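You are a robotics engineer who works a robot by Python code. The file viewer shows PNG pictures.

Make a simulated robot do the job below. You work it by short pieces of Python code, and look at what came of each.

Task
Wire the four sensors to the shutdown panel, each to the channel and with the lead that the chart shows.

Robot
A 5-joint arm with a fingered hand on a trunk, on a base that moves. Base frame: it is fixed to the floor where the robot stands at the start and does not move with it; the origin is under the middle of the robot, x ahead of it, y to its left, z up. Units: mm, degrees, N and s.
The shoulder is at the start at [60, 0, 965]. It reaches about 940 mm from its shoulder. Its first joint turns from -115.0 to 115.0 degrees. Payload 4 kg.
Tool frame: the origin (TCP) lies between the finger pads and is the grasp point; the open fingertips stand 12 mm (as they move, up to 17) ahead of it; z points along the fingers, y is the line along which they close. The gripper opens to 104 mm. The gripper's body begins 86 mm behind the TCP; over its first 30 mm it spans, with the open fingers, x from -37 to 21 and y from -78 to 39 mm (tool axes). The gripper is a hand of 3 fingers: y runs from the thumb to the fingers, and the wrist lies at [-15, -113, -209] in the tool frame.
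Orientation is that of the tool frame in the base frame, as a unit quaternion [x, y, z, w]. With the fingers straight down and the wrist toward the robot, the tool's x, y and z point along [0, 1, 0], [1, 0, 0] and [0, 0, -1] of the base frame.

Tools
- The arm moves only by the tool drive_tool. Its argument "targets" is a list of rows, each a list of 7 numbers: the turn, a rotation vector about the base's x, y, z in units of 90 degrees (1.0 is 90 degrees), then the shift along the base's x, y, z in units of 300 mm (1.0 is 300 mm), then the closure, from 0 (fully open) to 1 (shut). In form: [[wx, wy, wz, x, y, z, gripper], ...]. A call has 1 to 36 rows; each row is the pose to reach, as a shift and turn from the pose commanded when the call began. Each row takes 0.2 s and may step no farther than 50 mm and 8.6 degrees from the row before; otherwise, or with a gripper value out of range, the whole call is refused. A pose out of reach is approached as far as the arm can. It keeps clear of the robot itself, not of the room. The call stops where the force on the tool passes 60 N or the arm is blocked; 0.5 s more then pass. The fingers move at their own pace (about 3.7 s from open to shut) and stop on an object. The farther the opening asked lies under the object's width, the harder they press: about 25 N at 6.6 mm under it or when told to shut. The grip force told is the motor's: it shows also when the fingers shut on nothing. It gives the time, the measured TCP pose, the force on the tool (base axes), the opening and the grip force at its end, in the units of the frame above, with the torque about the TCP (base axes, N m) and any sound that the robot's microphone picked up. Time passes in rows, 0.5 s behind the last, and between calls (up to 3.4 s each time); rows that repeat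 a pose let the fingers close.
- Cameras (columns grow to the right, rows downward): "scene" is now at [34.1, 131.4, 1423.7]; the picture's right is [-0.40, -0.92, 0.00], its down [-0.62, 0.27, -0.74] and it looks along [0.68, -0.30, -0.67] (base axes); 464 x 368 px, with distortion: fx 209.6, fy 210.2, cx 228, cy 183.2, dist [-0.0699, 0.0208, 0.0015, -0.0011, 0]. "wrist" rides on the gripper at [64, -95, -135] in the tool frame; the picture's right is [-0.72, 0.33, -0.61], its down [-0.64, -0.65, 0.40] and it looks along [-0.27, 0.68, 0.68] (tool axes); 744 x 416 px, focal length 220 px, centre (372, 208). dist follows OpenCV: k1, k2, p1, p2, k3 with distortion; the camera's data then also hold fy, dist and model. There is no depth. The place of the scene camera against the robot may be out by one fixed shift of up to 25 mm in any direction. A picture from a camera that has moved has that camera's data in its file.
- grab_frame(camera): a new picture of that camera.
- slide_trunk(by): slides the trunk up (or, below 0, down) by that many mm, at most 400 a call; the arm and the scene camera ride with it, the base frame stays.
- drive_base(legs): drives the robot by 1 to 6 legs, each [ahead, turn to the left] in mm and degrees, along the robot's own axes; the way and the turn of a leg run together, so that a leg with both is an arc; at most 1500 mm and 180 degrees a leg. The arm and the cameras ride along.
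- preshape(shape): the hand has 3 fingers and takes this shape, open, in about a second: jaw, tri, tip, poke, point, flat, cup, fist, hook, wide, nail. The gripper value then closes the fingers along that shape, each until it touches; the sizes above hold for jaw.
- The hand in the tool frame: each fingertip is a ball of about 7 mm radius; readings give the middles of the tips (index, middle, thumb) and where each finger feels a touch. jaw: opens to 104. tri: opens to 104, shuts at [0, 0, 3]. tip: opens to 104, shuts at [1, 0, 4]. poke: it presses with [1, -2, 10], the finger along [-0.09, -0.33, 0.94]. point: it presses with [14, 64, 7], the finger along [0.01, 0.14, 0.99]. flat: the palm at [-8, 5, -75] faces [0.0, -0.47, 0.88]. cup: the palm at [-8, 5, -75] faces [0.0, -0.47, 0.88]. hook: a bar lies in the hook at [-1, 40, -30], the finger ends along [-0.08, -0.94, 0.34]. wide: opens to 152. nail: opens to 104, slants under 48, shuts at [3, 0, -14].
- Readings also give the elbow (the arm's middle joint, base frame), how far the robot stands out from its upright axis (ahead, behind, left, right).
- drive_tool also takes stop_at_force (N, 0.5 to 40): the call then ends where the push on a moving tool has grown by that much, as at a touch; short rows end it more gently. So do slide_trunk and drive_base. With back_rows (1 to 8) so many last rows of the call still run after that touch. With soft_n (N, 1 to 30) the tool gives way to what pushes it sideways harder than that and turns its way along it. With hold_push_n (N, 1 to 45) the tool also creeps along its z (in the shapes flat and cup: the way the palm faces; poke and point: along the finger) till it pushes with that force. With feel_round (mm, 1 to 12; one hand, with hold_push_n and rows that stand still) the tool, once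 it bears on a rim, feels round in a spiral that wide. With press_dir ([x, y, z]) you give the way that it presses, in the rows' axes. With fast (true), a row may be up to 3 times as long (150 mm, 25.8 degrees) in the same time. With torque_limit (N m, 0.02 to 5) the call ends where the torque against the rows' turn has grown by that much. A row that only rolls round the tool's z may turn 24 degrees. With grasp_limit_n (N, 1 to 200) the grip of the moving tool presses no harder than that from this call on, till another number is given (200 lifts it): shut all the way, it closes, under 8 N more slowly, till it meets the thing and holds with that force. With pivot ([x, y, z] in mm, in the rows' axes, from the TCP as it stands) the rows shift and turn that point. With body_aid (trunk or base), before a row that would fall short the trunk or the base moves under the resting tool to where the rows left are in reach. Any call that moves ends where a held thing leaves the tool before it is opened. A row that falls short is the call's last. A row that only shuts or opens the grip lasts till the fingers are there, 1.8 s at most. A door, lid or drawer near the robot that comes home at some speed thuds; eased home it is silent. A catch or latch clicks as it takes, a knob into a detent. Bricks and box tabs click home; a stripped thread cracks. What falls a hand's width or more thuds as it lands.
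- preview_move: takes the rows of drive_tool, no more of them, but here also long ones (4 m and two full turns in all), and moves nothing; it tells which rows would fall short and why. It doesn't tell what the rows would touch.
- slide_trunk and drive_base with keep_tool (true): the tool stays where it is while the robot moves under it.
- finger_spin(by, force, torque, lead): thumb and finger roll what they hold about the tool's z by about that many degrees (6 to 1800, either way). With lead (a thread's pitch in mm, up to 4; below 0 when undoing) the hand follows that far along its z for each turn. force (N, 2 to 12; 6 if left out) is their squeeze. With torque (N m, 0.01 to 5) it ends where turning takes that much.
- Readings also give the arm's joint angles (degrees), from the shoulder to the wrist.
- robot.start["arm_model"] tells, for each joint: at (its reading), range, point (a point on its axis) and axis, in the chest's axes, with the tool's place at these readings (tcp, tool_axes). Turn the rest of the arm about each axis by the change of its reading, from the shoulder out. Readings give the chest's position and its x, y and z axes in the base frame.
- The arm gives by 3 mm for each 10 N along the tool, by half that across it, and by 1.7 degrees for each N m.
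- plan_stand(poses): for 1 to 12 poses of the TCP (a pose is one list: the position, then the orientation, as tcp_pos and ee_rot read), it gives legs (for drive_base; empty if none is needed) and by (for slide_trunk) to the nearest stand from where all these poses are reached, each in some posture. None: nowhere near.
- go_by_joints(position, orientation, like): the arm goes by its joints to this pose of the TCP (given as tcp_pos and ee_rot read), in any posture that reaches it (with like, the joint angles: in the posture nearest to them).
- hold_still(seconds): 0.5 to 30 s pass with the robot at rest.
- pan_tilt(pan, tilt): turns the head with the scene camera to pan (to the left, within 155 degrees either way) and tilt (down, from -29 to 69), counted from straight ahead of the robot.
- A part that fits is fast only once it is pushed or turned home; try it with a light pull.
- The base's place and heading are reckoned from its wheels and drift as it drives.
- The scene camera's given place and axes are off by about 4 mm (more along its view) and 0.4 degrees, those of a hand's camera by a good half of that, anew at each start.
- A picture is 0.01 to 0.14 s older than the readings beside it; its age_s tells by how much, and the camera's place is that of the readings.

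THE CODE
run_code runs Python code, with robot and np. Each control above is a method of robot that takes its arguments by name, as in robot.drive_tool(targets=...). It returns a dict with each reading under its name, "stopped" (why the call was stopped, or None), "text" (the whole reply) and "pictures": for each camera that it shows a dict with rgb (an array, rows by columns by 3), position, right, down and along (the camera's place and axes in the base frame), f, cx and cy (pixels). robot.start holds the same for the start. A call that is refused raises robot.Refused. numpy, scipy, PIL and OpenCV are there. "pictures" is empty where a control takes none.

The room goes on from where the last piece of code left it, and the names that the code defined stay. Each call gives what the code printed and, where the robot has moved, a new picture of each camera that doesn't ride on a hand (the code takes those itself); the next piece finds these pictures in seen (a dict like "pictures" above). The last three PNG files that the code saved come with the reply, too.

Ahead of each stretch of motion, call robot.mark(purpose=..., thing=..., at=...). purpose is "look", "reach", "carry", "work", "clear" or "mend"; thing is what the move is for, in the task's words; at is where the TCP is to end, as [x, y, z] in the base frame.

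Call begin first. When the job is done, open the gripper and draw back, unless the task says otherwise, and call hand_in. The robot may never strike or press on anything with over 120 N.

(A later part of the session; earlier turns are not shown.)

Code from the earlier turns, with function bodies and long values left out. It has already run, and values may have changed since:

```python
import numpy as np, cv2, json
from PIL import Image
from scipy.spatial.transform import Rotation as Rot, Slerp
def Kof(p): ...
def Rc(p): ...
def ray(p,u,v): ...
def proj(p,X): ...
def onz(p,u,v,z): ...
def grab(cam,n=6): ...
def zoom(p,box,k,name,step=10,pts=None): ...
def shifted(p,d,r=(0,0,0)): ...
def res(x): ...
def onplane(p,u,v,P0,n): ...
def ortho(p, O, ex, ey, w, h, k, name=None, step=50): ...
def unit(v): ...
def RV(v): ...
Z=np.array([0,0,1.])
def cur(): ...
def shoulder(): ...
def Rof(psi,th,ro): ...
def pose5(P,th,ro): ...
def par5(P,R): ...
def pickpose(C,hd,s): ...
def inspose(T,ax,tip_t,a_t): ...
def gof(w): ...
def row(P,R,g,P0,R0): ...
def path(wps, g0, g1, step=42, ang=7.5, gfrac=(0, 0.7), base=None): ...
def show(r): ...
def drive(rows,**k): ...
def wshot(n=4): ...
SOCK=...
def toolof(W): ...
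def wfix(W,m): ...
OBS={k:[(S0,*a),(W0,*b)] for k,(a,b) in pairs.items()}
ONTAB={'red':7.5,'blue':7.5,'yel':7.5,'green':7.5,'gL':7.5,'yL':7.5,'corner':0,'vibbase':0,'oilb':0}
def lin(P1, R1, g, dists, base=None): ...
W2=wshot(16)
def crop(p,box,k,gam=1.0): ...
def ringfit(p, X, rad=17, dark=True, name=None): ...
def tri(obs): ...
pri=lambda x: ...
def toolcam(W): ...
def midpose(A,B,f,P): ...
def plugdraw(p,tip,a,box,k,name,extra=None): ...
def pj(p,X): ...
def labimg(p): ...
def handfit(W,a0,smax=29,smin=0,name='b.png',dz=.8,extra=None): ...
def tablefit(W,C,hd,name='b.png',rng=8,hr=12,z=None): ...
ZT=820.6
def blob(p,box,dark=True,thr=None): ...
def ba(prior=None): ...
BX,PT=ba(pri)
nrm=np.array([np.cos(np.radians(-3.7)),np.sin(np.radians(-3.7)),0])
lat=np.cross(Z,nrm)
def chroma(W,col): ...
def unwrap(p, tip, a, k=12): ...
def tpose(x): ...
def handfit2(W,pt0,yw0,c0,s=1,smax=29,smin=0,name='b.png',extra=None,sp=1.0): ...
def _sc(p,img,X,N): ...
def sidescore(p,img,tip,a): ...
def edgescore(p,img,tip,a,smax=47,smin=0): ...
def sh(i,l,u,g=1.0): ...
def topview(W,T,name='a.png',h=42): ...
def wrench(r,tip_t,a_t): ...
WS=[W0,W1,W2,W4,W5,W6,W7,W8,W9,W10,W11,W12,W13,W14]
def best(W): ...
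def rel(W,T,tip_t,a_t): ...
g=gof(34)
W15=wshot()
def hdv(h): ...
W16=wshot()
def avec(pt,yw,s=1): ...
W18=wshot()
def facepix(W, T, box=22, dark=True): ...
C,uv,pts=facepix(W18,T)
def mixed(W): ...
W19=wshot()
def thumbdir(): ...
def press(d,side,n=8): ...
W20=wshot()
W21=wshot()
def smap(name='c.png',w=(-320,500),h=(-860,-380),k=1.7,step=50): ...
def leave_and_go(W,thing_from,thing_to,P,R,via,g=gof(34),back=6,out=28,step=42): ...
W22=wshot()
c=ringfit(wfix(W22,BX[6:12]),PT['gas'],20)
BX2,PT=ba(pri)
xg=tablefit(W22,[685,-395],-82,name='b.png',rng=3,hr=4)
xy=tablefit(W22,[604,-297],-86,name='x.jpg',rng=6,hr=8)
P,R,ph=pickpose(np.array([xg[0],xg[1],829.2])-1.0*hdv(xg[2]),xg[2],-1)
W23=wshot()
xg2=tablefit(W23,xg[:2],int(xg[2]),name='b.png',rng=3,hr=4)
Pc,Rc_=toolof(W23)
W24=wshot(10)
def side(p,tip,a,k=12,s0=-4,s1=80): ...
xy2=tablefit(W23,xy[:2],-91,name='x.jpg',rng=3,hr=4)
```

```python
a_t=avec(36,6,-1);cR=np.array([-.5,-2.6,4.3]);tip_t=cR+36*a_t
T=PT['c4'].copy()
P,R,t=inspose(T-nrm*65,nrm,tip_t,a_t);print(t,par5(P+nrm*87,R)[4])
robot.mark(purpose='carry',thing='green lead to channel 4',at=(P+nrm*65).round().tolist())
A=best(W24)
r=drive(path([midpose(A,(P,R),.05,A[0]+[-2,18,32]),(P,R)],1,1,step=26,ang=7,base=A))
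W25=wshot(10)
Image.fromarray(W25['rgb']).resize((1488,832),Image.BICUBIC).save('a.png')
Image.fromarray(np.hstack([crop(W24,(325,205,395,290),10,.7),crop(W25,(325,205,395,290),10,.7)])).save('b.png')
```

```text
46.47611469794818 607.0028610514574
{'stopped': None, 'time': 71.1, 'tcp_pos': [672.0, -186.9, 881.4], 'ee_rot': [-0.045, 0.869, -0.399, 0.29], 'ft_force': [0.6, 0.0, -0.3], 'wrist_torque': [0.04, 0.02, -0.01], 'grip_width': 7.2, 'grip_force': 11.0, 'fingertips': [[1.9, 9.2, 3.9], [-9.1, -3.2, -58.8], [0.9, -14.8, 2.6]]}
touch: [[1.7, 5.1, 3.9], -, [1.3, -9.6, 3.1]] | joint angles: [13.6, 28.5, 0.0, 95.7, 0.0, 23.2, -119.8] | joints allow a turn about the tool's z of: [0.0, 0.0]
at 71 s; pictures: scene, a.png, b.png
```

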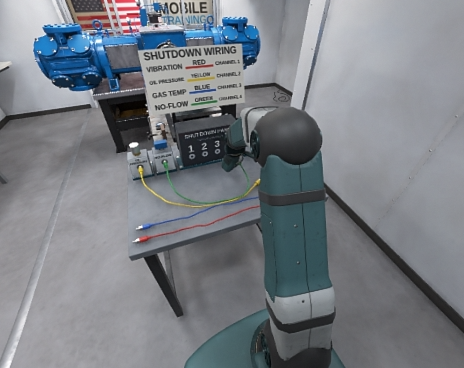

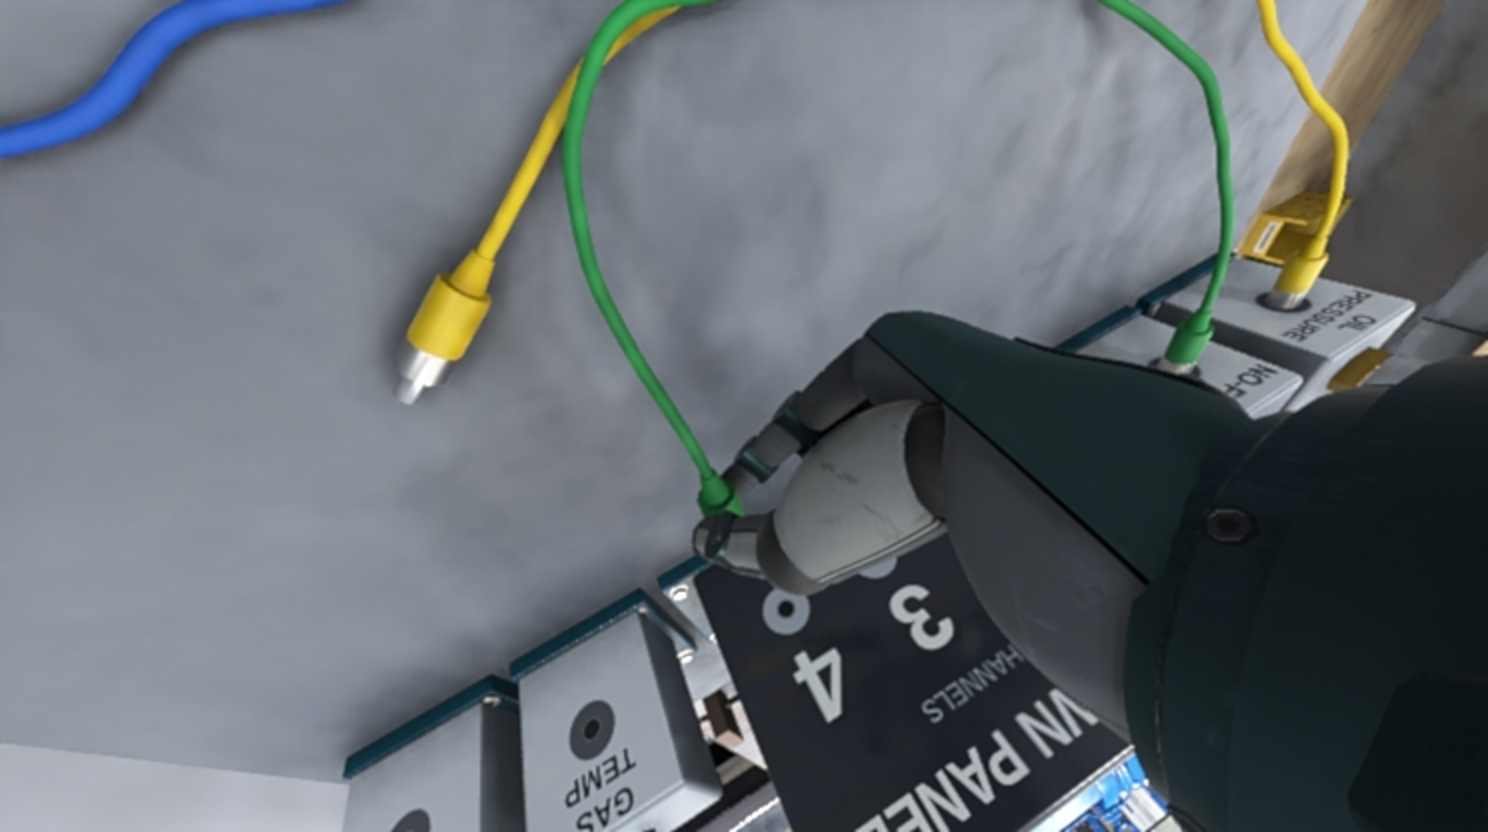

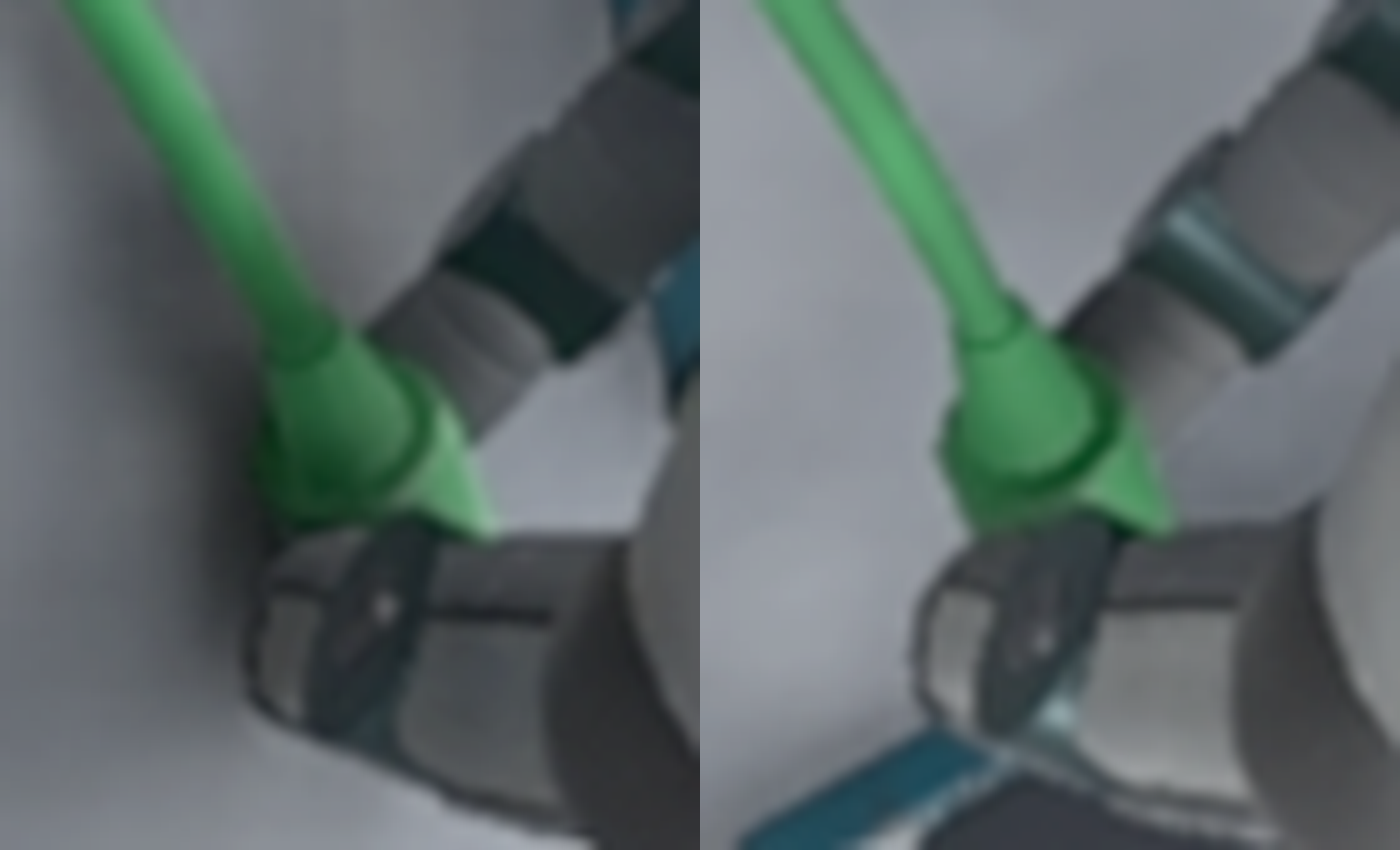

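```python
def cast(D,o,A,a,L,r0,r1):
    # rays o+tD against the cone from A along a, length L, radii r0..r1
    k=(r1-r0)/L;w=o-A;wa=w@a;Da=D@a;wp=w-wa*a;Dp=D-Da[...,None]*a;q0=r0+k*wa;q1=k*Da
    qa=(Dp*Dp).sum(-1)-q1*q1;qb=Dp@wp-q0*q1;qc=wp@wp-q0*q0;ds=qb*qb-qa*qc
    t=(-qb-np.sqrt(np.maximum(ds,0)))/qa;s=wa+t*Da;ok=(ds>0)&(s>=0)&(s<=L)
    n=wp+t[...,None]*Dp;n/=np.linalg.norm(n,axis=-1,keepdims=True)+1e-9;n=(n-k*a)/np.hypot(1,k)
    return np.where(ok,t,np.inf),n
def disc(D,o,A,a,r_):
    t=((A-o)@a)/(D@a);X=o+t[...,None]*D-A;return np.where((X*X).sum(-1)<r_*r_,t,np.inf),X/r_
def rearfit(W,col,pt0,yw0,c,thumb,box=(340,226,380,272),name='b.png',sc=.5,sp=3.,blur=.65):
    p=toolcam(W);k=5;x0,y0,x1,y1=box;o=p['position']
    U,V=np.meshgrid(x0+(np.arange((x1-x0)*k)+.5)/k-.5,y0+(np.arange((y1-y0)*k)+.5)/k-.5)
    D=np.stack([(U-p['cx'])/p['f'],(V-p['cy'])/p['f'],np.ones_like(U)],-1)@Rc(p).T
    rgb=W['rgb'][y0:y1,x0:x1];ch=chroma(W,col)[y0:y1,x0:x1]
    m=np.ones(rgb.shape[:2],np.uint8);cv2.fillPoly(m,[np.array(thumb)-[x0,y0]],0);m[:3]=0;m=m>0
    fg=cv2.dilate((ch>.2*np.percentile(ch,97)).astype(np.uint8),np.ones((3,3),np.uint8))
    bg=cv2.inpaint(np.ascontiguousarray(rgb),fg|(~m).astype(np.uint8),2,cv2.INPAINT_TELEA).astype(float)
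    a0=avec(pt0,0,-1);zz=unit(np.cross([0,1,0],a0))
    def mk(x):
        a=avec(pt0+x[0],yw0+x[1],-1);return c+np.array([0,1,0])*x[3]+zz*x[4]+a*(36+x[2]),a
    def dn(I): return cv2.resize(cv2.GaussianBlur(I.astype(np.float32),(0,0),blur*k),(x1-x0,y1-y0),interpolation=cv2.INTER_AREA)
    def model(x):
        tip,a=mk(x);ac=avec(pt0+x[0]+x[5],yw0+x[1]+x[6],-1)
        S=[cast(D,o,tip-22.8*a,-a,22.6,7.9,7.9),cast(D,o,tip-45.4*a,-a,12.3,5,3.2),cast(D,o,tip-57.5*a,-ac,30,2.2,2.2),disc(D,o,tip-45.4*a,a,7.9),disc(D,o,tip-57.7*a,a,3.2),cast(D,o,tip-12*a,-a,11,7.5,7.5)]
        tt=np.array([s[0] for s in S]);id_=np.where(np.isfinite(tt.min(0)),tt.argmin(0),-1);e=unit(np.cross(a,tip-o));f=np.cross(a,e);B=[]
        for i,(t,n) in enumerate(S):
            mm=id_==i;ne=n@e;nf=n@f
            B.append(dn(np.stack([mm,mm*ne,mm*nf,mm*ne*nf],-1))[...,:1 if i==4 else 4])
        al=sum(b[...,0] for b in B);B=np.concatenate(B,-1).astype(float);Y=rgb-(1-al)[...,None]*bg
        w=np.linalg.solve(B[m].T@B[m]+1e-3*np.eye(B.shape[-1]),B[m].T@Y[m]);return B@w+(1-al)[...,None]*bg
    def res(x): return np.r_[(model(x)-rgb)[m].ravel()/25,x[0]/sp,x[1]/10,x[2]/3,x[3]/sc,x[4]/sc,x[5:]/4]
    x=np.zeros(7);h=np.array([1,1,.3,.2,.2,1.5,1.5])
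    for it in range(14):
        r0=res(x);J=np.array([(res(x+d)-res(x-d))/(2*hh) for d,hh in zip(np.diag(h),h)]).T
        dx=-np.linalg.lstsq(J,r0,rcond=None)[0];x+=dx
        if np.abs(dx/h).max()<.08: break
    tip,a=mk(x);print('pitch,yaw,along,y,z,cable',x+[pt0,yw0,0,0,0,0,0],'sd',np.sqrt(np.diag(np.linalg.inv(J.T@J)))[:5],'rms',round(25*r0[:-7].std(),1),'tip',tip)
    M=np.clip(model(x),0,255)*np.where(m,1,.3)[...,None];im=np.hstack([rgb,M,np.clip(128+3*(M-rgb),0,255)*m[...,None]]).astype(np.uint8)
    Image.fromarray(im).resize((im.shape[1]*11,im.shape[0]*11),Image.BICUBIC).save(name);return tip,a
TH=[(330,257),(352,256),(358,255),(362,254),(367,254),(370,256),(390,255),(390,290),(330,290)]
import time;t0=time.time()
rearfit(W23,'g',36,0,np.array([0,-2.2,4.5]),[(330,268),(390,266),(390,290),(330,290)],name='a.png',sp=10,sc=1)
rearfit(W24,'g',36,4,cR,TH,name='c.png',sp=10,sc=1)
tip_t,a_t=rearfit(W25,'g',36,0,cR+[1.3,0,0],TH,sp=10,sc=1);print(time.time()-t0)
p=wfix(W25,BX[6:12]);print(ringfit(p,PT['c4'],20,False),ringfit(p,PT['gas'],20));rel(W25,T,tip_t,a_t)
```

```text
pitch,yaw,along,y,z,cable [34.47 -2.58  2.57  1.03  1.43 -1.2   1.31] sd [0.82 1.25 0.73 0.59 0.42] rms 2.7 tip [-30.92  -2.9   27.46]
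pitch,yaw,along,y,z,cable [39.3   8.14 -1.55  0.93  0.37 -1.88  1.87] sd [1.51 1.64 1.17 0.6  0.49] rms 3.4 tip [-26.67   3.2   26.2 ]
pitch,yaw,along,y,z,cable [34.98  0.94  3.24  2.    1.7  -2.22  2.24] sd [0.76 1.08 0.55 0.4  0.36] rms 3.0 tip [-30.35   0.05  28.16]
14.341497659683228
(array([ 777.03, -193.71,  884.46]), np.float64(13.018278852275369), array([392.45, 304.4 ])) (array([ 769.49, -309.91,  884.42]), np.float64(12.597688319384908), array([295.54, 364.09]))
cam tip-socket (in,left,up) [-63.73  -3.06  -1.39] axis deg [-2.99  4.39]
best tip-socket (in,left,up) [-64.15  -2.87  -1.63] axis deg [-3.04  4.4 ]
at 71 s; pictures: a.png, c.png, b.png
```

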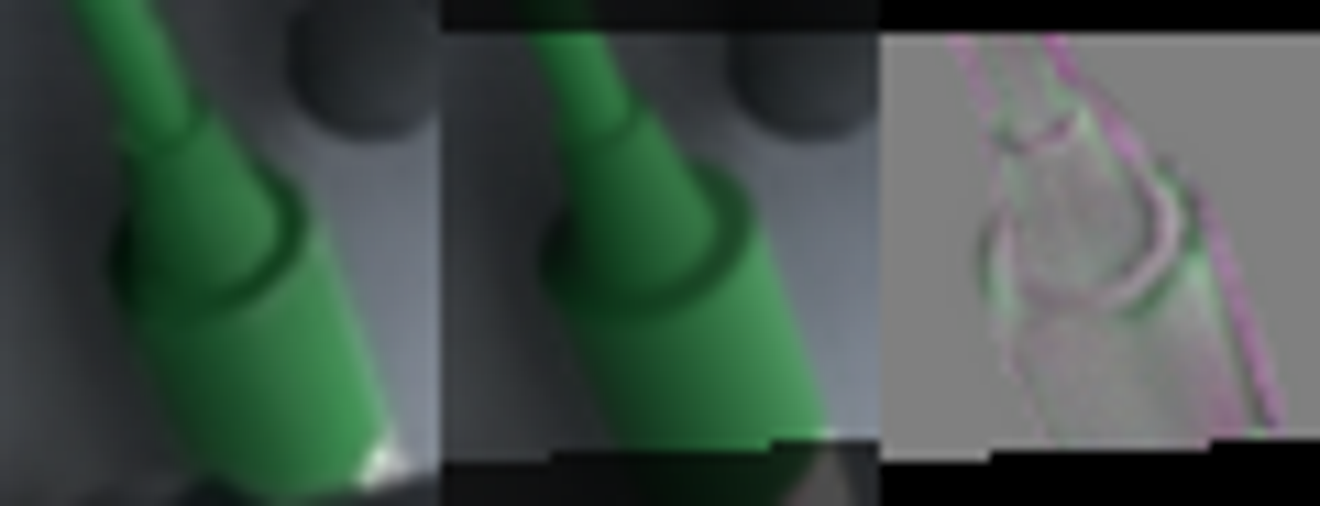

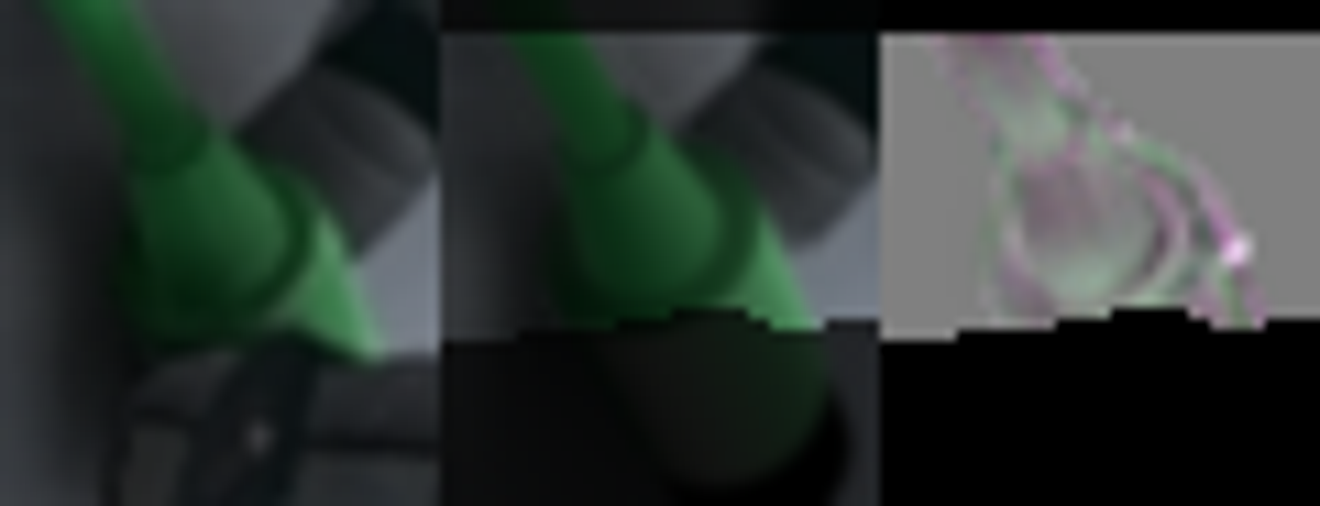

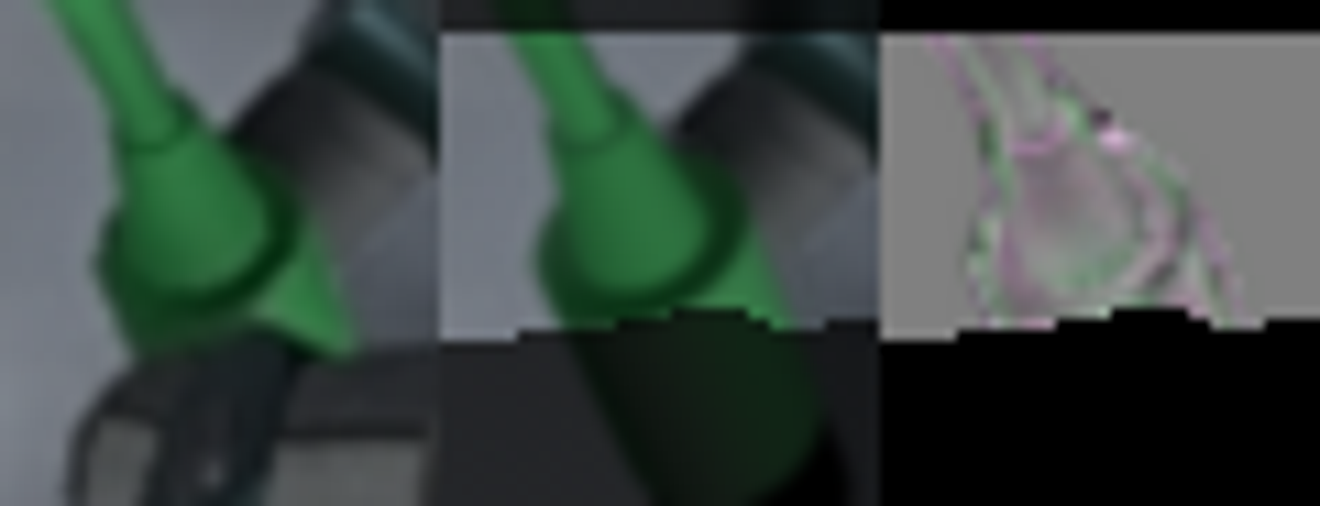

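```python
WS+=[W15,W16,W18,W19,W20,W21,W22,W23,W24,W25]
D=np.array([W['R'].T@(W['position']-W['P']) for W in WS]);CT=D.mean(0);print(CT,D.std(0));DEL=np.zeros(3);DELR=np.eye(3)
CR=Rot.from_matrix([W['R'].T@Rc(W) for W in WS]).mean().as_matrix()
p=wfix(W25,BX[6:12])
OBS['gas']+=[(W23,443.78,118.33),(W25,295.54,364.09)];OBS['c4'].append((W25,392.45,304.4))
for W,k_ in[(W25,'oil'),(W18,'nf'),(W16,'nf')]:
    c=facepix(W,PT[k_]) if W is not W16 else (0,ringfit(wfix(W,BX[6:12]),PT[k_],20)[2],None)
    OBS[k_].append((W,*c[1]));zoom(W,(c[1][0]-25,c[1][1]-25,c[1][0]+25,c[1][1]+25),9,'z%d.jpg'%len(OBS[k_]),pts=c[2] if c[2] is not None else c[1])
Image.fromarray(np.hstack([np.array(Image.open(n)) for n in('z7.jpg','z3.jpg','z4.jpg')])).save('a.png')
OBS['yR']=[(W22,*pj(wfix(W22,BX[6:12]),np.array([xy[0],xy[1],ZT+8]))),(W23,*pj(wfix(W23,BX[6:12]),np.array([xy2[0],xy2[1],ZT+8])))];ONTAB['yR']=8
OBS.pop('chart');OBS.pop('oilb');OBS.pop('vibbase')
zs=[(best(W)[0]+best(W)[1]@np.array(t_))[2] for W,t_ in[(W2,[-4.7,26.9,10.5]),(W16,[-5.5,25.6,11.2]),(W23,[3.2,26.2,11.9]),(W23,[3.2,-28.5,12.3])]];print(zs)
pri=lambda x:[(x[12]-np.mean(zs))/.5]
BXold=BX.copy();BX,PT=ba(pri)
for k in SOCK: print(k,PT[k])
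```

```text
[  64.47  -93.93 -135.23] [0.8  0.83 0.76]
socket shift (in,left) [3.11 6.05] [805.12 201.61 882.89] score -12.863776
socket shift (in,left) [-0.37  0.23] [795.09  96.81 882.9 ] score -11.306575
[np.float64(820.4033969602648), np.float64(820.2184645941018), np.float64(820.0512851502054), np.float64(819.6031583628265)]
scene [  2.38   4.75 -17.1   -0.11   0.02   0.09] wrist [ 0.45 -1.19  0.35 -0.    0.13 -0.02] table,sockz,face,ang,dpanel [820.04 882.48 788.71  -3.59  -0.02] sd [0.49 0.63 0.71 0.11 0.12 0.11 0.49 0.73 0.72 0.16 0.59] max res 1.8496617119659653
[[ 0.   -0.02  0.03 -0.03 -0.03 -0.02]
 [ 0.15 -0.24  0.14 -0.13 -0.17 -0.05]
 [-0.04  0.09  0.06  0.04 -0.03  0.  ]
 [-0.14 -0.   -0.07 -0.03  0.07  0.05]
 [-0.08  0.17 -0.1   0.1   0.09  0.08]
 [ 0.14  0.01 -0.02  0.01 -0.06 -0.01]
 [-0.12 -0.14 -0.12 -0.06  0.13 -0.09]
 [-0.14  0.74  0.1   0.07 -0.06  0.07]
 [ 0.23 -0.24 -0.01 -0.04  0.04  0.02]]
oil [802.56 196.34 882.43]
nf [796.38  96.9  882.55]
c1 [788.95 -20.54 882.46]
c2 [785.28 -79.14 882.48]
c3 [ 781.6  -137.35  882.46]
c4 [ 778.  -195.4  882.5]
gas [ 770.6  -312.86  882.44]
vib [ 764.43 -411.8   882.48]
at 71 s; pictures: a.png
```

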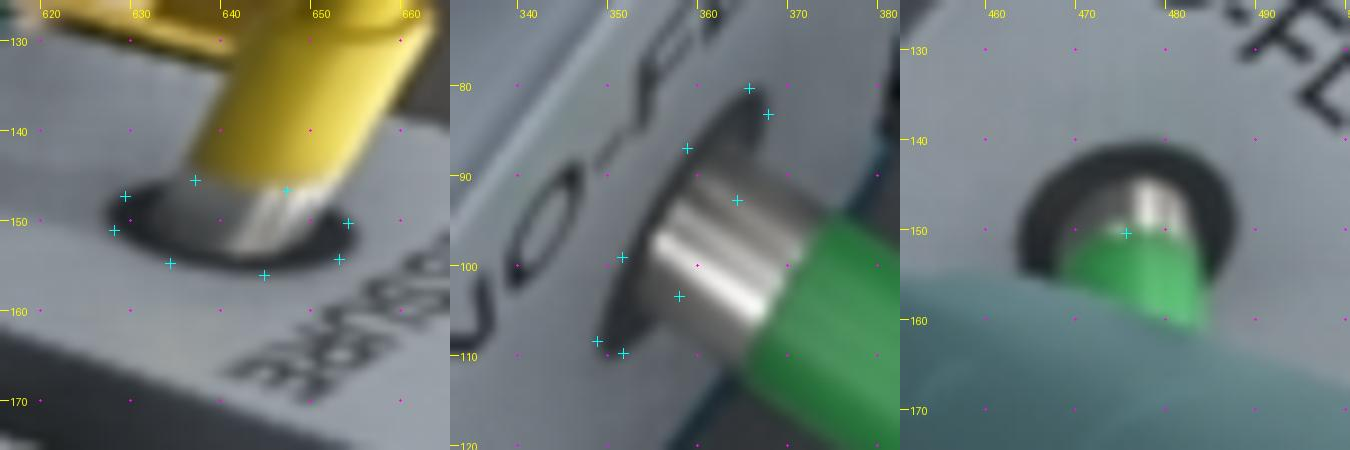

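```python
def rearfit(W,col,pt0,yw0,c,thumb,box=(340,226,380,272),name='b.png',sc=.3,sp=3.,blur=.6):
    p=toolcam(W);k=5;x0,y0,x1,y1=box;o=p['position']
    U,V=np.meshgrid(x0+(np.arange((x1-x0)*k)+.5)/k-.5,y0+(np.arange((y1-y0)*k)+.5)/k-.5)
    D=np.stack([(U-p['cx'])/p['f'],(V-p['cy'])/p['f'],np.ones_like(U)],-1)@Rc(p).T
    rgb=W['rgb'][y0:y1,x0:x1];ch=chroma(W,col)[y0:y1,x0:x1]
    m=np.ones(rgb.shape[:2],np.uint8);cv2.fillPoly(m,[np.array(thumb)-[x0,y0]],0);m[:1]=0;m=m>0
    lo=np.percentile(ch,30);fg=cv2.dilate((ch>lo+.25*(np.percentile(ch,97)-lo)).astype(np.uint8),np.ones((3,3),np.uint8))
    bg=cv2.inpaint(np.ascontiguousarray(rgb),fg|(~m).astype(np.uint8),2,cv2.INPAINT_TELEA).astype(float)
    a0=avec(pt0,0,-1);zz=unit(np.cross([0,1,0],a0))
    def mk(x):
        a=avec(pt0+x[0],yw0+x[1],-1);return c+np.array([0,1,0])*x[3]+zz*x[4]+a*(36+x[2]),a
    def dn(I): return cv2.resize(cv2.GaussianBlur(I.astype(np.float32),(0,0),blur*k),(x1-x0,y1-y0),interpolation=cv2.INTER_AREA)
    def model(x):
        tip,a=mk(x);ac=avec(pt0+x[0]+x[5],yw0+x[1]+x[6],-1);d=x[7]
        S=[cast(D,o,tip-22.8*a,-a,22.2,7.95+d,7.95+d),cast(D,o,tip-45.6*a,-a,12.1,5+d,3.2+d),cast(D,o,tip-57.5*a,-ac,30,2.2+d,2.2+d),disc(D,o,tip-45.6*a,a,7.2+d),disc(D,o,tip-57.7*a,a,3.2+d),cast(D,o,tip-12*a,-a,11,7.5,7.5),cast(D,o,tip-45*a,-a,.6,7.95+d,7.2+d)]
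        tt=np.array([s[0] for s in S]);id_=np.where(np.isfinite(tt.min(0)),tt.argmin(0),-1);e=unit(np.cross(a,tip-o));f=np.cross(a,e);B=[]
        for i,(t,n) in enumerate(S):
            mm=id_==i;ne=n@e;nf=n@f
            B.append(dn(np.stack([mm,mm*ne,mm*nf,mm*ne*nf],-1))[...,:{4:1,6:3}.get(i,4)])
        al=sum(b[...,0] for b in B);B=np.concatenate(B,-1).astype(float);Y=rgb-(1-al)[...,None]*bg
        w=np.linalg.solve(B[m].T@B[m]+1e-3*np.eye(B.shape[-1]),B[m].T@Y[m]);return B@w+(1-al)[...,None]*bg
    def res(x): return np.r_[(model(x)-rgb)[m].ravel()/25,x[0]/sp,x[1]/10,x[2]/3,x[3]/sc,x[4]/sc,x[5:7]/3,x[7]/.3]
    x=np.zeros(8);h=np.array([1,1,.3,.2,.2,1.5,1.5,.15])
    for it in range(14):
        r0=res(x);J=np.array([(res(x+d)-res(x-d))/(2*hh) for d,hh in zip(np.diag(h),h)]).T
        dx=-np.linalg.lstsq(J,r0,rcond=None)[0];x+=dx
        if np.abs(dx/h).max()<.08: break
    tip,a=mk(x);print('pitch,yaw,along,y,z,cable',x+[pt0,yw0,0,0,0,0,0,0],'sd',np.sqrt(np.diag(np.linalg.inv(J.T@J)))[:5],'rms',round(25*r0[:-8].std(),1),'tip',tip)
    M=np.clip(model(x),0,255)*np.where(m,1,.3)[...,None];im=np.hstack([rgb,M,np.clip(128+3*(M-rgb),0,255)*m[...,None]]).astype(np.uint8)
    Image.fromarray(im).resize((im.shape[1]*11,im.shape[0]*11),Image.BICUBIC).save(name);return tip,a
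ZT=BX[12]
print(tablefit(W22,[685,-393],-82,name='x.jpg',rng=2,hr=4))
Pc,Rc_=best(W23)
tp,a=rearfit(W23,'g',36,0,np.array([0,-2.2,4.5]),[(330,268),(390,266),(390,290),(330,290)],name='a.png',sp=10,sc=1);print(Pc+Rc_@(tp-35.3*a),Rc_@a)
tp,a=rearfit(W24,'g',36,4,np.array([-.2,-2.3,3.4]),TH,name='c.png',sp=10);Pc,Rc_=best(W24);print(Pc+Rc_@(tp-35.3*a),Rc_@a)
cR=np.array([1.4,-2.5,3.4])
tip_t,a_t=rearfit(W25,'g',36,0,cR,TH,sp=10)
p=wfix(W25,BX[6:12]);C=ringfit(p,PT['c4'],20,False)[0];print(C,ringfit(p,PT['gas'],20));rel(W25,C,tip_t,a_t)
Image.fromarray(ortho(p,C,-lat,-Z,(-25,25),(-25,25),12,'a.png',5))
```

```text
tablefit [ 683.37 -392.49  -82.53] -333.8621883893215
[ 683.37 -392.49  -82.53]
pitch,yaw,along,y,z,cable [37.16  0.72 -0.67 -0.1   0.02 -1.93  1.64 -0.  ] sd [0.8  1.18 0.87 0.6  0.45] rms 2.3 tip [-28.15  -1.85  25.86]
[ 683.82 -391.48  827.83] [ 0.15 -0.99 -0.02]
pitch,yaw,along,y,z,cable [37.42  5.84 -0.7  -0.02 -0.07 -2.28  2.54 -0.16] sd [1.36 1.48 0.74 0.25 0.22] rms 3.3 tip [-28.14   1.27  24.68]
[ 683.57 -390.21  829.56] [ 0.23 -0.97 -0.02]
pitch,yaw,along,y,z,cable [36.38  3.23  0.15 -0.02 -0.13 -1.36  1.76 -0.18] sd [0.68 0.81 0.38 0.21 0.18] rms 2.6 tip [-27.74  -0.48  24.7 ]
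[ 778.04 -194.72  883.42] (array([ 770.66, -311.88,  883.23]), np.float64(12.709067013771659), array([295.54, 364.1 ]))
cam tip-socket (in,left,up) [-68.9   -5.2   -1.06] axis deg [-2.4  1.8]
best tip-socket (in,left,up) [-69.27  -5.05  -1.22] axis deg [-2.45  1.8 ]
at 71 s; pictures: c.png, b.png, a.png
```

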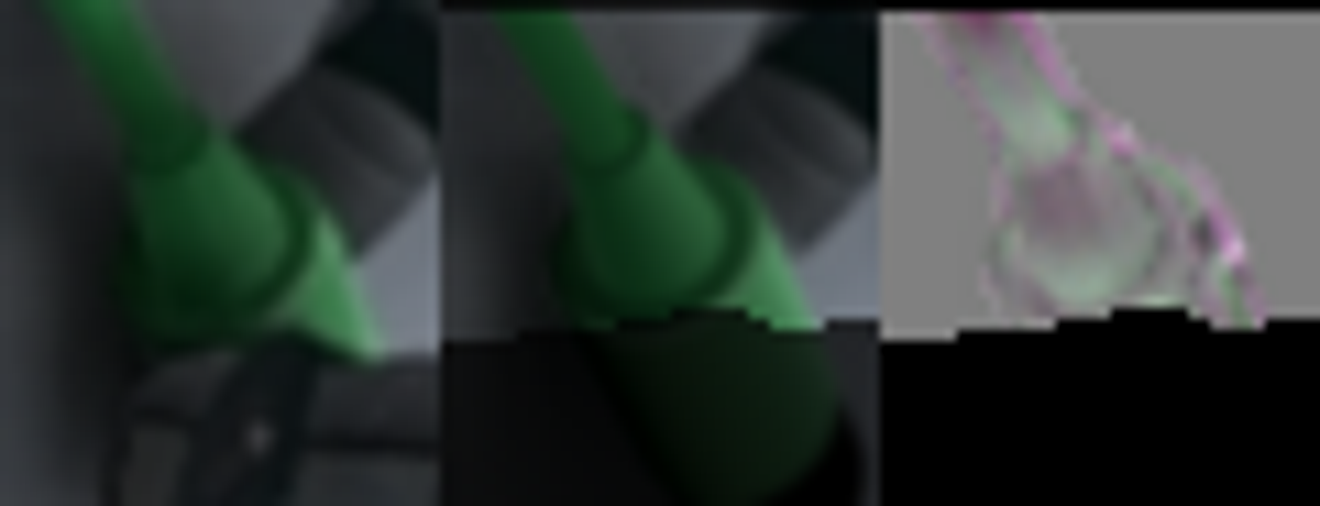

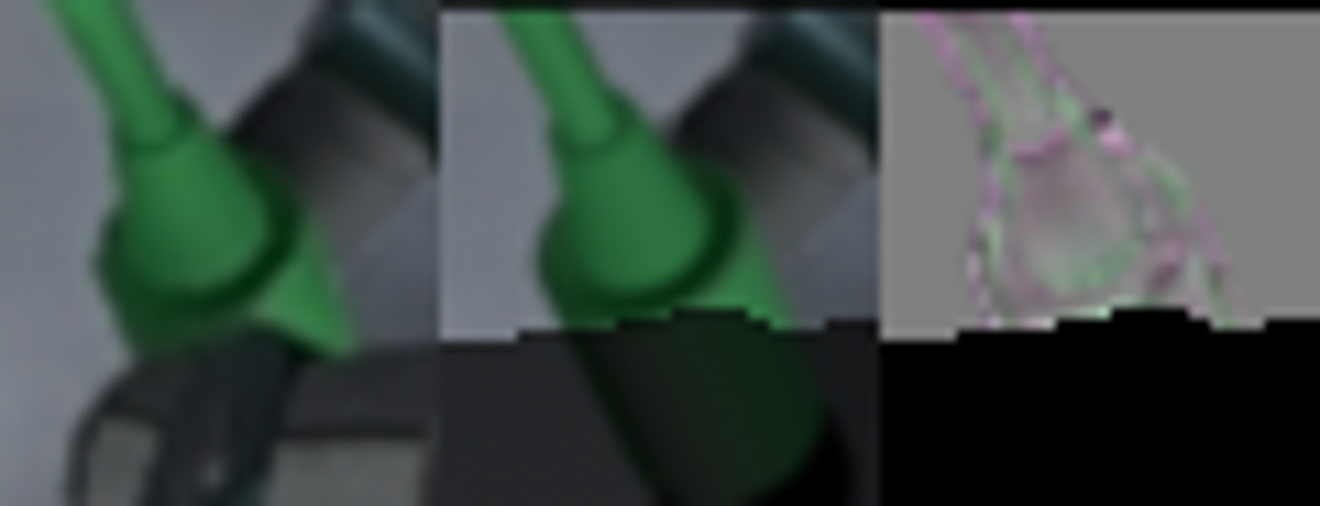

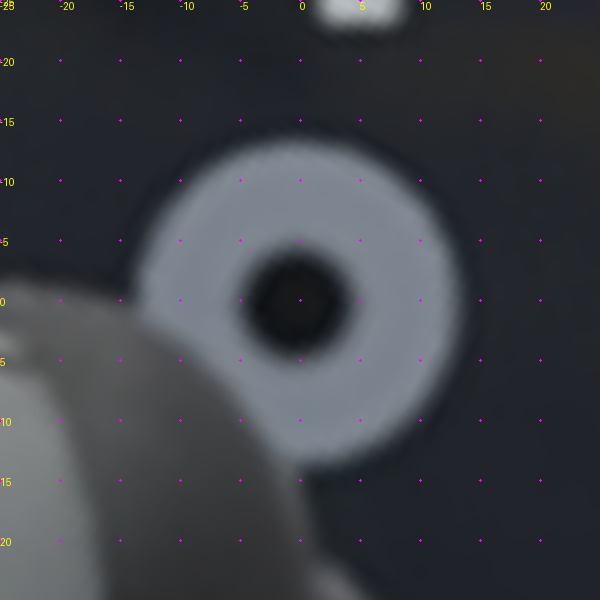

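```python
nrm=hdv(-3.6);lat=np.cross(Z,nrm);FB=np.array([nrm,lat,Z])
a_t=avec(35.9,2.7,-1);tip_t=cR+[0,0,-.1]+36.15*a_t
T=C+.3*lat-.5*Z
P,R,t=inspose(T,nrm,tip_t,a_t)
robot.mark(purpose='work',thing='green lead into channel 4',at=(P+nrm*12).round().tolist())
def approach(P,R,base,d0):
    P0,R0_=base;rv=Rot.from_matrix(R@R0_.T).as_rotvec();off=P0-(P+nrm*((P0-P)@nrm));D0=(P0-P)@nrm;rows=[]
    ds=np.r_[np.linspace(D0,-10,6)[1:],-6,-3.5,np.arange(-1.8,12,1.2)]
    for i,d in enumerate(ds):
        f=min(1,(i+1)/4);rows.append(row(P+nrm*d+off*(1-f),RV(rv*f)@R0_,1,P0,R0_))
    return rows
r=drive(approach(P,R,toolof(W25),0),stop_at_force=3.5)
W26=wshot(10)
tp,a=rearfit(W26,'g',36,0,cR,TH,sp=10);rel(W26,T,tp,a);wrench(r,tp,a)
Image.fromarray(W26['rgb']).resize((1488,832),Image.BICUBIC).save('a.png')
print(ringfit(wfix(W26,BX[6:12]),PT['gas'],20))
```

```text
{'stopped': "stopped in row 12: the force on the tool changed by as much as was asked; the commanded pose now lies on the row's line, as far along as the tool got", 'time': 75.4, 'tcp_pos': [741.1, -187.2, 882.7], 'ee_rot': [-0.075, 0.871, -0.394, 0.282], 'ft_force': [-2.0, 1.0, -1.2], 'wrist_torque': [0.04, 0.04, 0.0], 'grip_width': 8.2, 'grip_force': 16.2, 'fingertips': [[1.0, 9.6, 4.2], [-9.1, -3.2, -58.8], [1.8, -14.3, 3.2]]}
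touch: [[0.8, 4.8, 3.4], -, [0.7, -9.2, 2.7]] | joint angles: [12.3, 39.8, 0.0, 75.9, 0.0, 33.9, -121.4] | joints allow a turn about the tool's z of: [0.0, 0.0] | stopped in row 12: the force on the tool changed by as much as was asked; the commanded pose now lies on the row's line, as far along as the tool got
pitch,yaw,along,y,z,cable [37.98 -1.89 -1.    0.03 -0.05 -1.06  0.8   0.13] sd [1.43 1.91 0.76 0.26 0.24] rms 2.3 tip [-26.2   -3.62  24.89]
cam tip-socket (in,left,up) [-1.02 -2.64  0.61] axis deg [-4.54  2.18]
best tip-socket (in,left,up) [-1.37 -2.39  0.59] axis deg [-4.51  2.2 ]
F(in,left,up) [-2.06  0.87 -0.7 ] M at pin [ 0.03  0.02 -0.01]
(array([ 770.62, -312.58,  882.88]), np.float64(12.751672307158398), array([242.33, 348.8 ]))
at 75 s; pictures: scene, b.png, a.png
```

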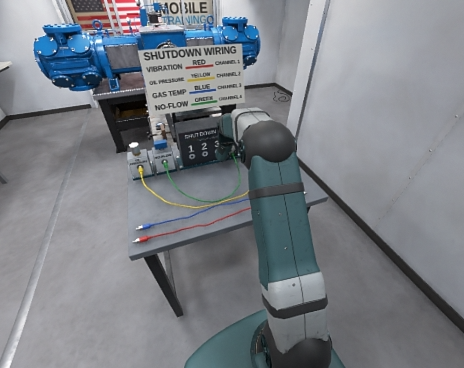

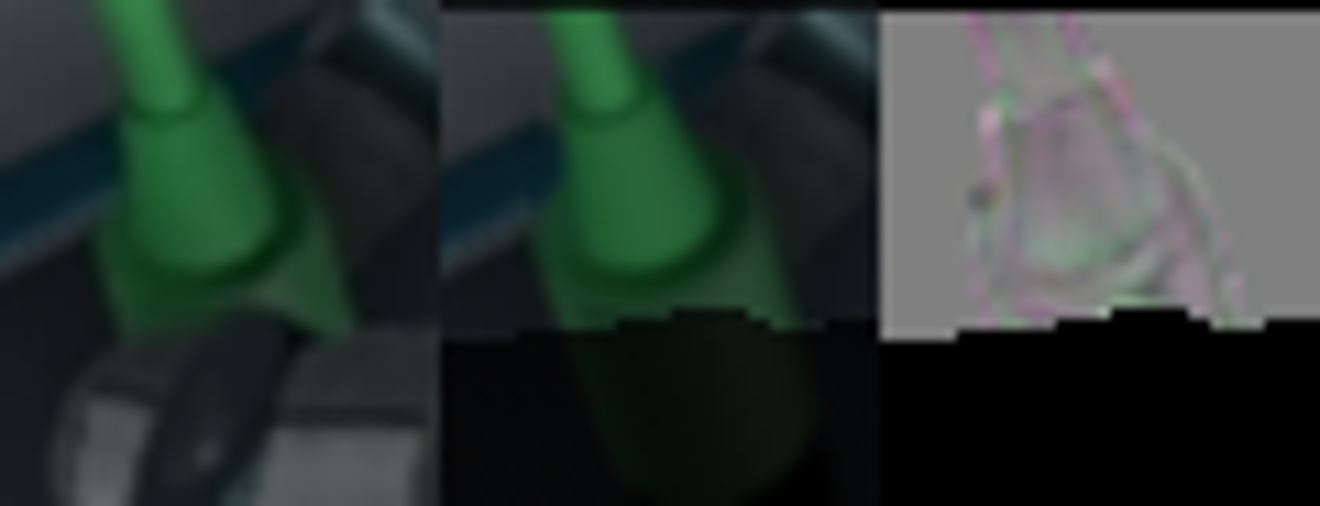

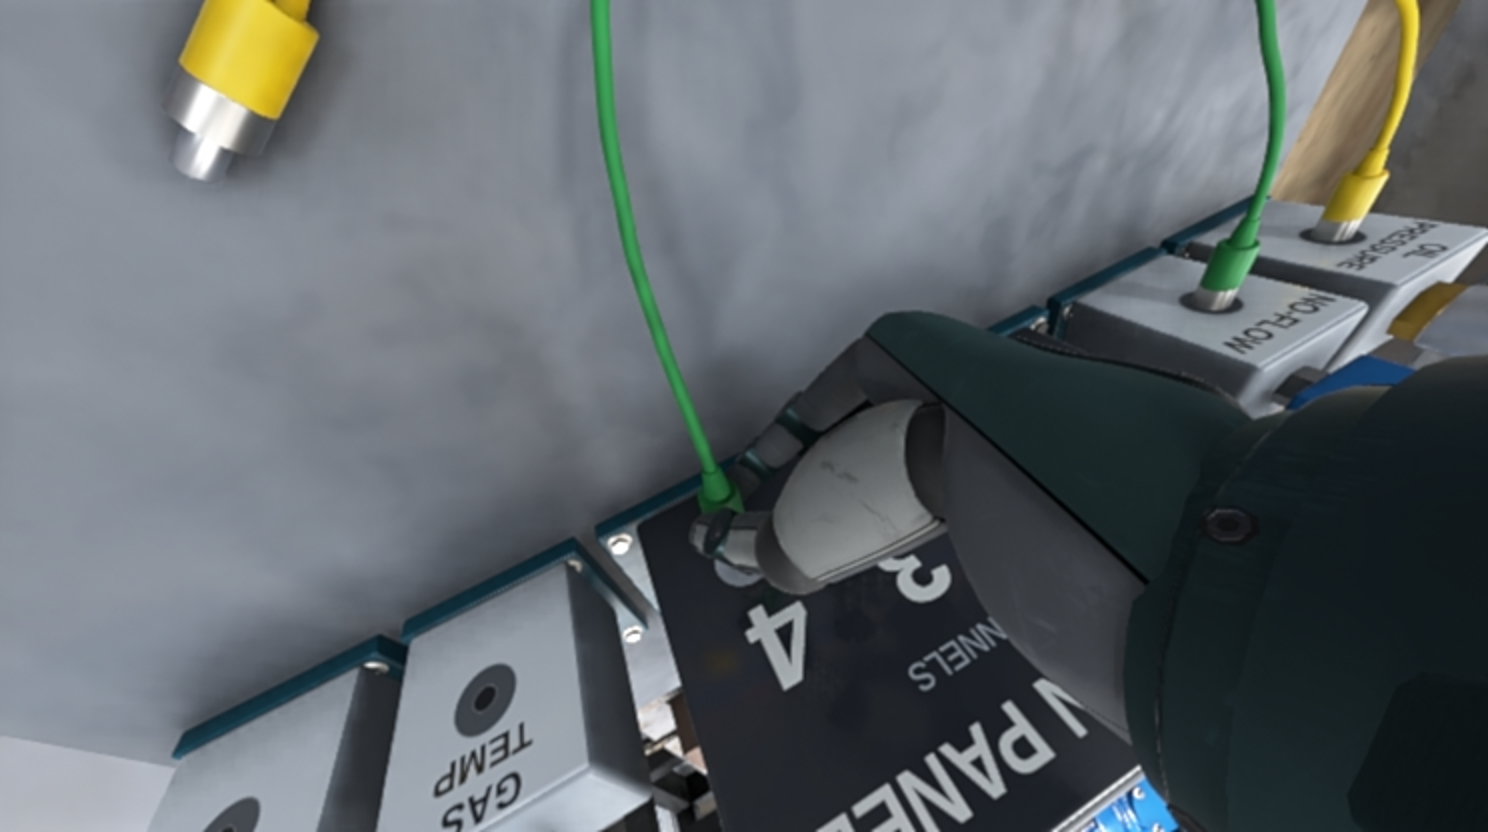

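```python
T=T+np.array([0,-.6,-.3])
a_t=avec(37.3,-1.9,-1);tip_t=cR+35.3*a_t
P,R,t=inspose(T,nrm,tip_t,a_t);B=toolof(W26)
print(FB@(P-B[0]))
r=drive(lin(P,R,1,[nrm*d for d in np.r_[-3,-3,np.arange(-1.8,12,1.2)]],B),stop_at_force=3.5)
W27=wshot(10)
tp,a=rearfit(W27,'g',36,0,cR,TH,sp=10);rel(W27,T,tp,a);wrench(r,tp,a)
print(ringfit(wfix(W27,BX[6:12]),PT['gas'],20))
```

```text
[ 0.35 -0.72  0.33]
{'stopped': "stopped in row 7: the force on the tool changed by as much as was asked; the commanded pose now lies on the row's line, as far along as the tool got", 'time': 77.4, 'tcp_pos': [741.3, -188.2, 882.0], 'ee_rot': [-0.121, 0.869, -0.396, 0.272], 'ft_force': [-1.7, -0.1, 0.1], 'wrist_torque': [0.01, -0.02, -0.04], 'grip_width': 8.2, 'grip_force': 21.0, 'fingertips': [[2.6, 10.6, 4.4], [-9.1, -3.2, -58.8], [1.7, -14.0, 2.4]]}
touch: [[2.1, 7.7, 4.3], -, [2.2, -8.8, 3.6]] | joint angles: [12.4, 40.8, 0.0, 73.4, 0.0, 38.0, -126.1] | joints allow a turn about the tool's z of: [0.0, 0.0] | stopped in row 7: the force on the tool changed by as much as was asked; the commanded pose now lies on the row's line, as far along as the tool got
pitch,yaw,along,y,z,cable [41.27 -2.3  -3.16  0.04  0.01 -0.89  0.51  0.01] sd [1.24 1.86 0.78 0.26 0.2 ] rms 3.3 tip [-23.26  -3.77  25.05]
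cam tip-socket (in,left,up) [-1.82 -1.43 -4.03] axis deg [-3.19 -2.54]
best tip-socket (in,left,up) [-2.57 -1.5  -3.27] axis deg [-3.15 -2.47]
F(in,left,up) [-1.69 -0.21  0.6 ] M at pin [ 0.01 -0.01 -0.03]
(array([ 770.68, -311.54,  881.45]), np.float64(12.678943239979816), array([233.69, 343.49]))
at 77 s; pictures: scene, b.png
```

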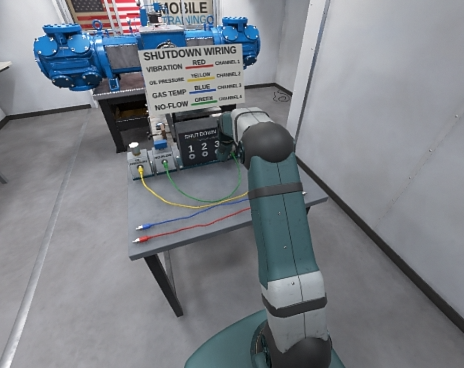

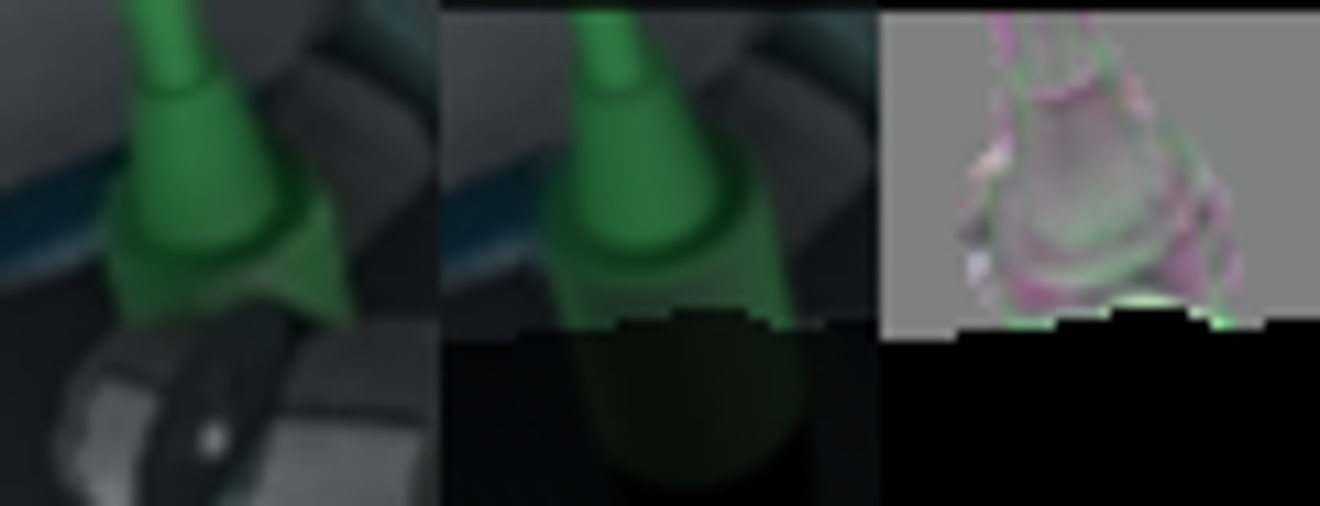

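```python
def grid(im,box,k):
    im=im.copy()
    for x in range(box[0],box[2]):
        for y in range(box[1],box[3]):
            if x%5==0 and y%5==0: cv2.circle(im,(int((x-box[0]+.5)*k),int((y-box[1]+.5)*k)),2 if x%10==0 and y%10==0 else 1,(255,0,255),-1)
    return im
bx=(340,210,395,300)
Image.fromarray(np.hstack([grid(crop(W,bx,10,.55),bx,10) for W in(W25,W26,W27)])).save('a.png')
TH2=[(330,254),(352,254),(358,253),(362,251),(367,251),(370,253),(390,253),(390,290),(330,290)]
for cy in(-2.5,-1.3):
    tp,a=rearfit(W27,'g',36,0,np.array([2.1,cy,3.6]),TH2,sp=10,box=(340,222,380,268));rel(W27,T,tp,a)
ims=[ortho(wfix(W,BX[6:12]),T,-lat,-Z,(-30,30),(-65,15),8) for W in(W25,W26,W27)]
for im in ims: im[::4,240]=(255,0,255);im[520,::4]=(255,0,255)
Image.fromarray(np.hstack(ims)).save('c.png')
for im in ims[1:]:
    m=cv2.matchTemplate(im[:400].mean(2).astype(np.float32),ims[0][60:360,80:400].mean(2).astype(np.float32),cv2.TM_CCOEFF_NORMED);j,i=np.unravel_index(m.argmax(),m.shape);print('digit shift left,up',-(i-80)/8,-(j-60)/8)
```

```text
pitch,yaw,along,y,z,cable [40.92 -3.68 -2.21  0.2  -0.25 -1.45  1.18  0.08] sd [1.29 2.01 0.78 0.26 0.22] rms 2.8 tip [-23.53  -4.46  25.49]
cam tip-socket (in,left,up) [-1.32 -2.01 -3.64] axis deg [-3.84 -1.27]
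best tip-socket (in,left,up) [-2.07 -2.08 -2.88] axis deg [-3.8 -1.2]
pitch,yaw,along,y,z,cable [39.45 -4.21 -0.84 -0.04  0.01 -0.88  0.78  0.06] sd [1.15 1.7  0.6  0.26 0.21] rms 2.7 tip [-24.97  -3.92  25.89]
cam tip-socket (in,left,up) [ 0.05 -1.2  -3.72] axis deg [-3.08  0.1 ]
best tip-socket (in,left,up) [-0.7  -1.27 -2.96] axis deg [-3.04  0.17]
digit shift left,up -0.75 -0.375
digit shift left,up -0.375 -2.125
at 77 s; pictures: a.png, b.png, c.png
```

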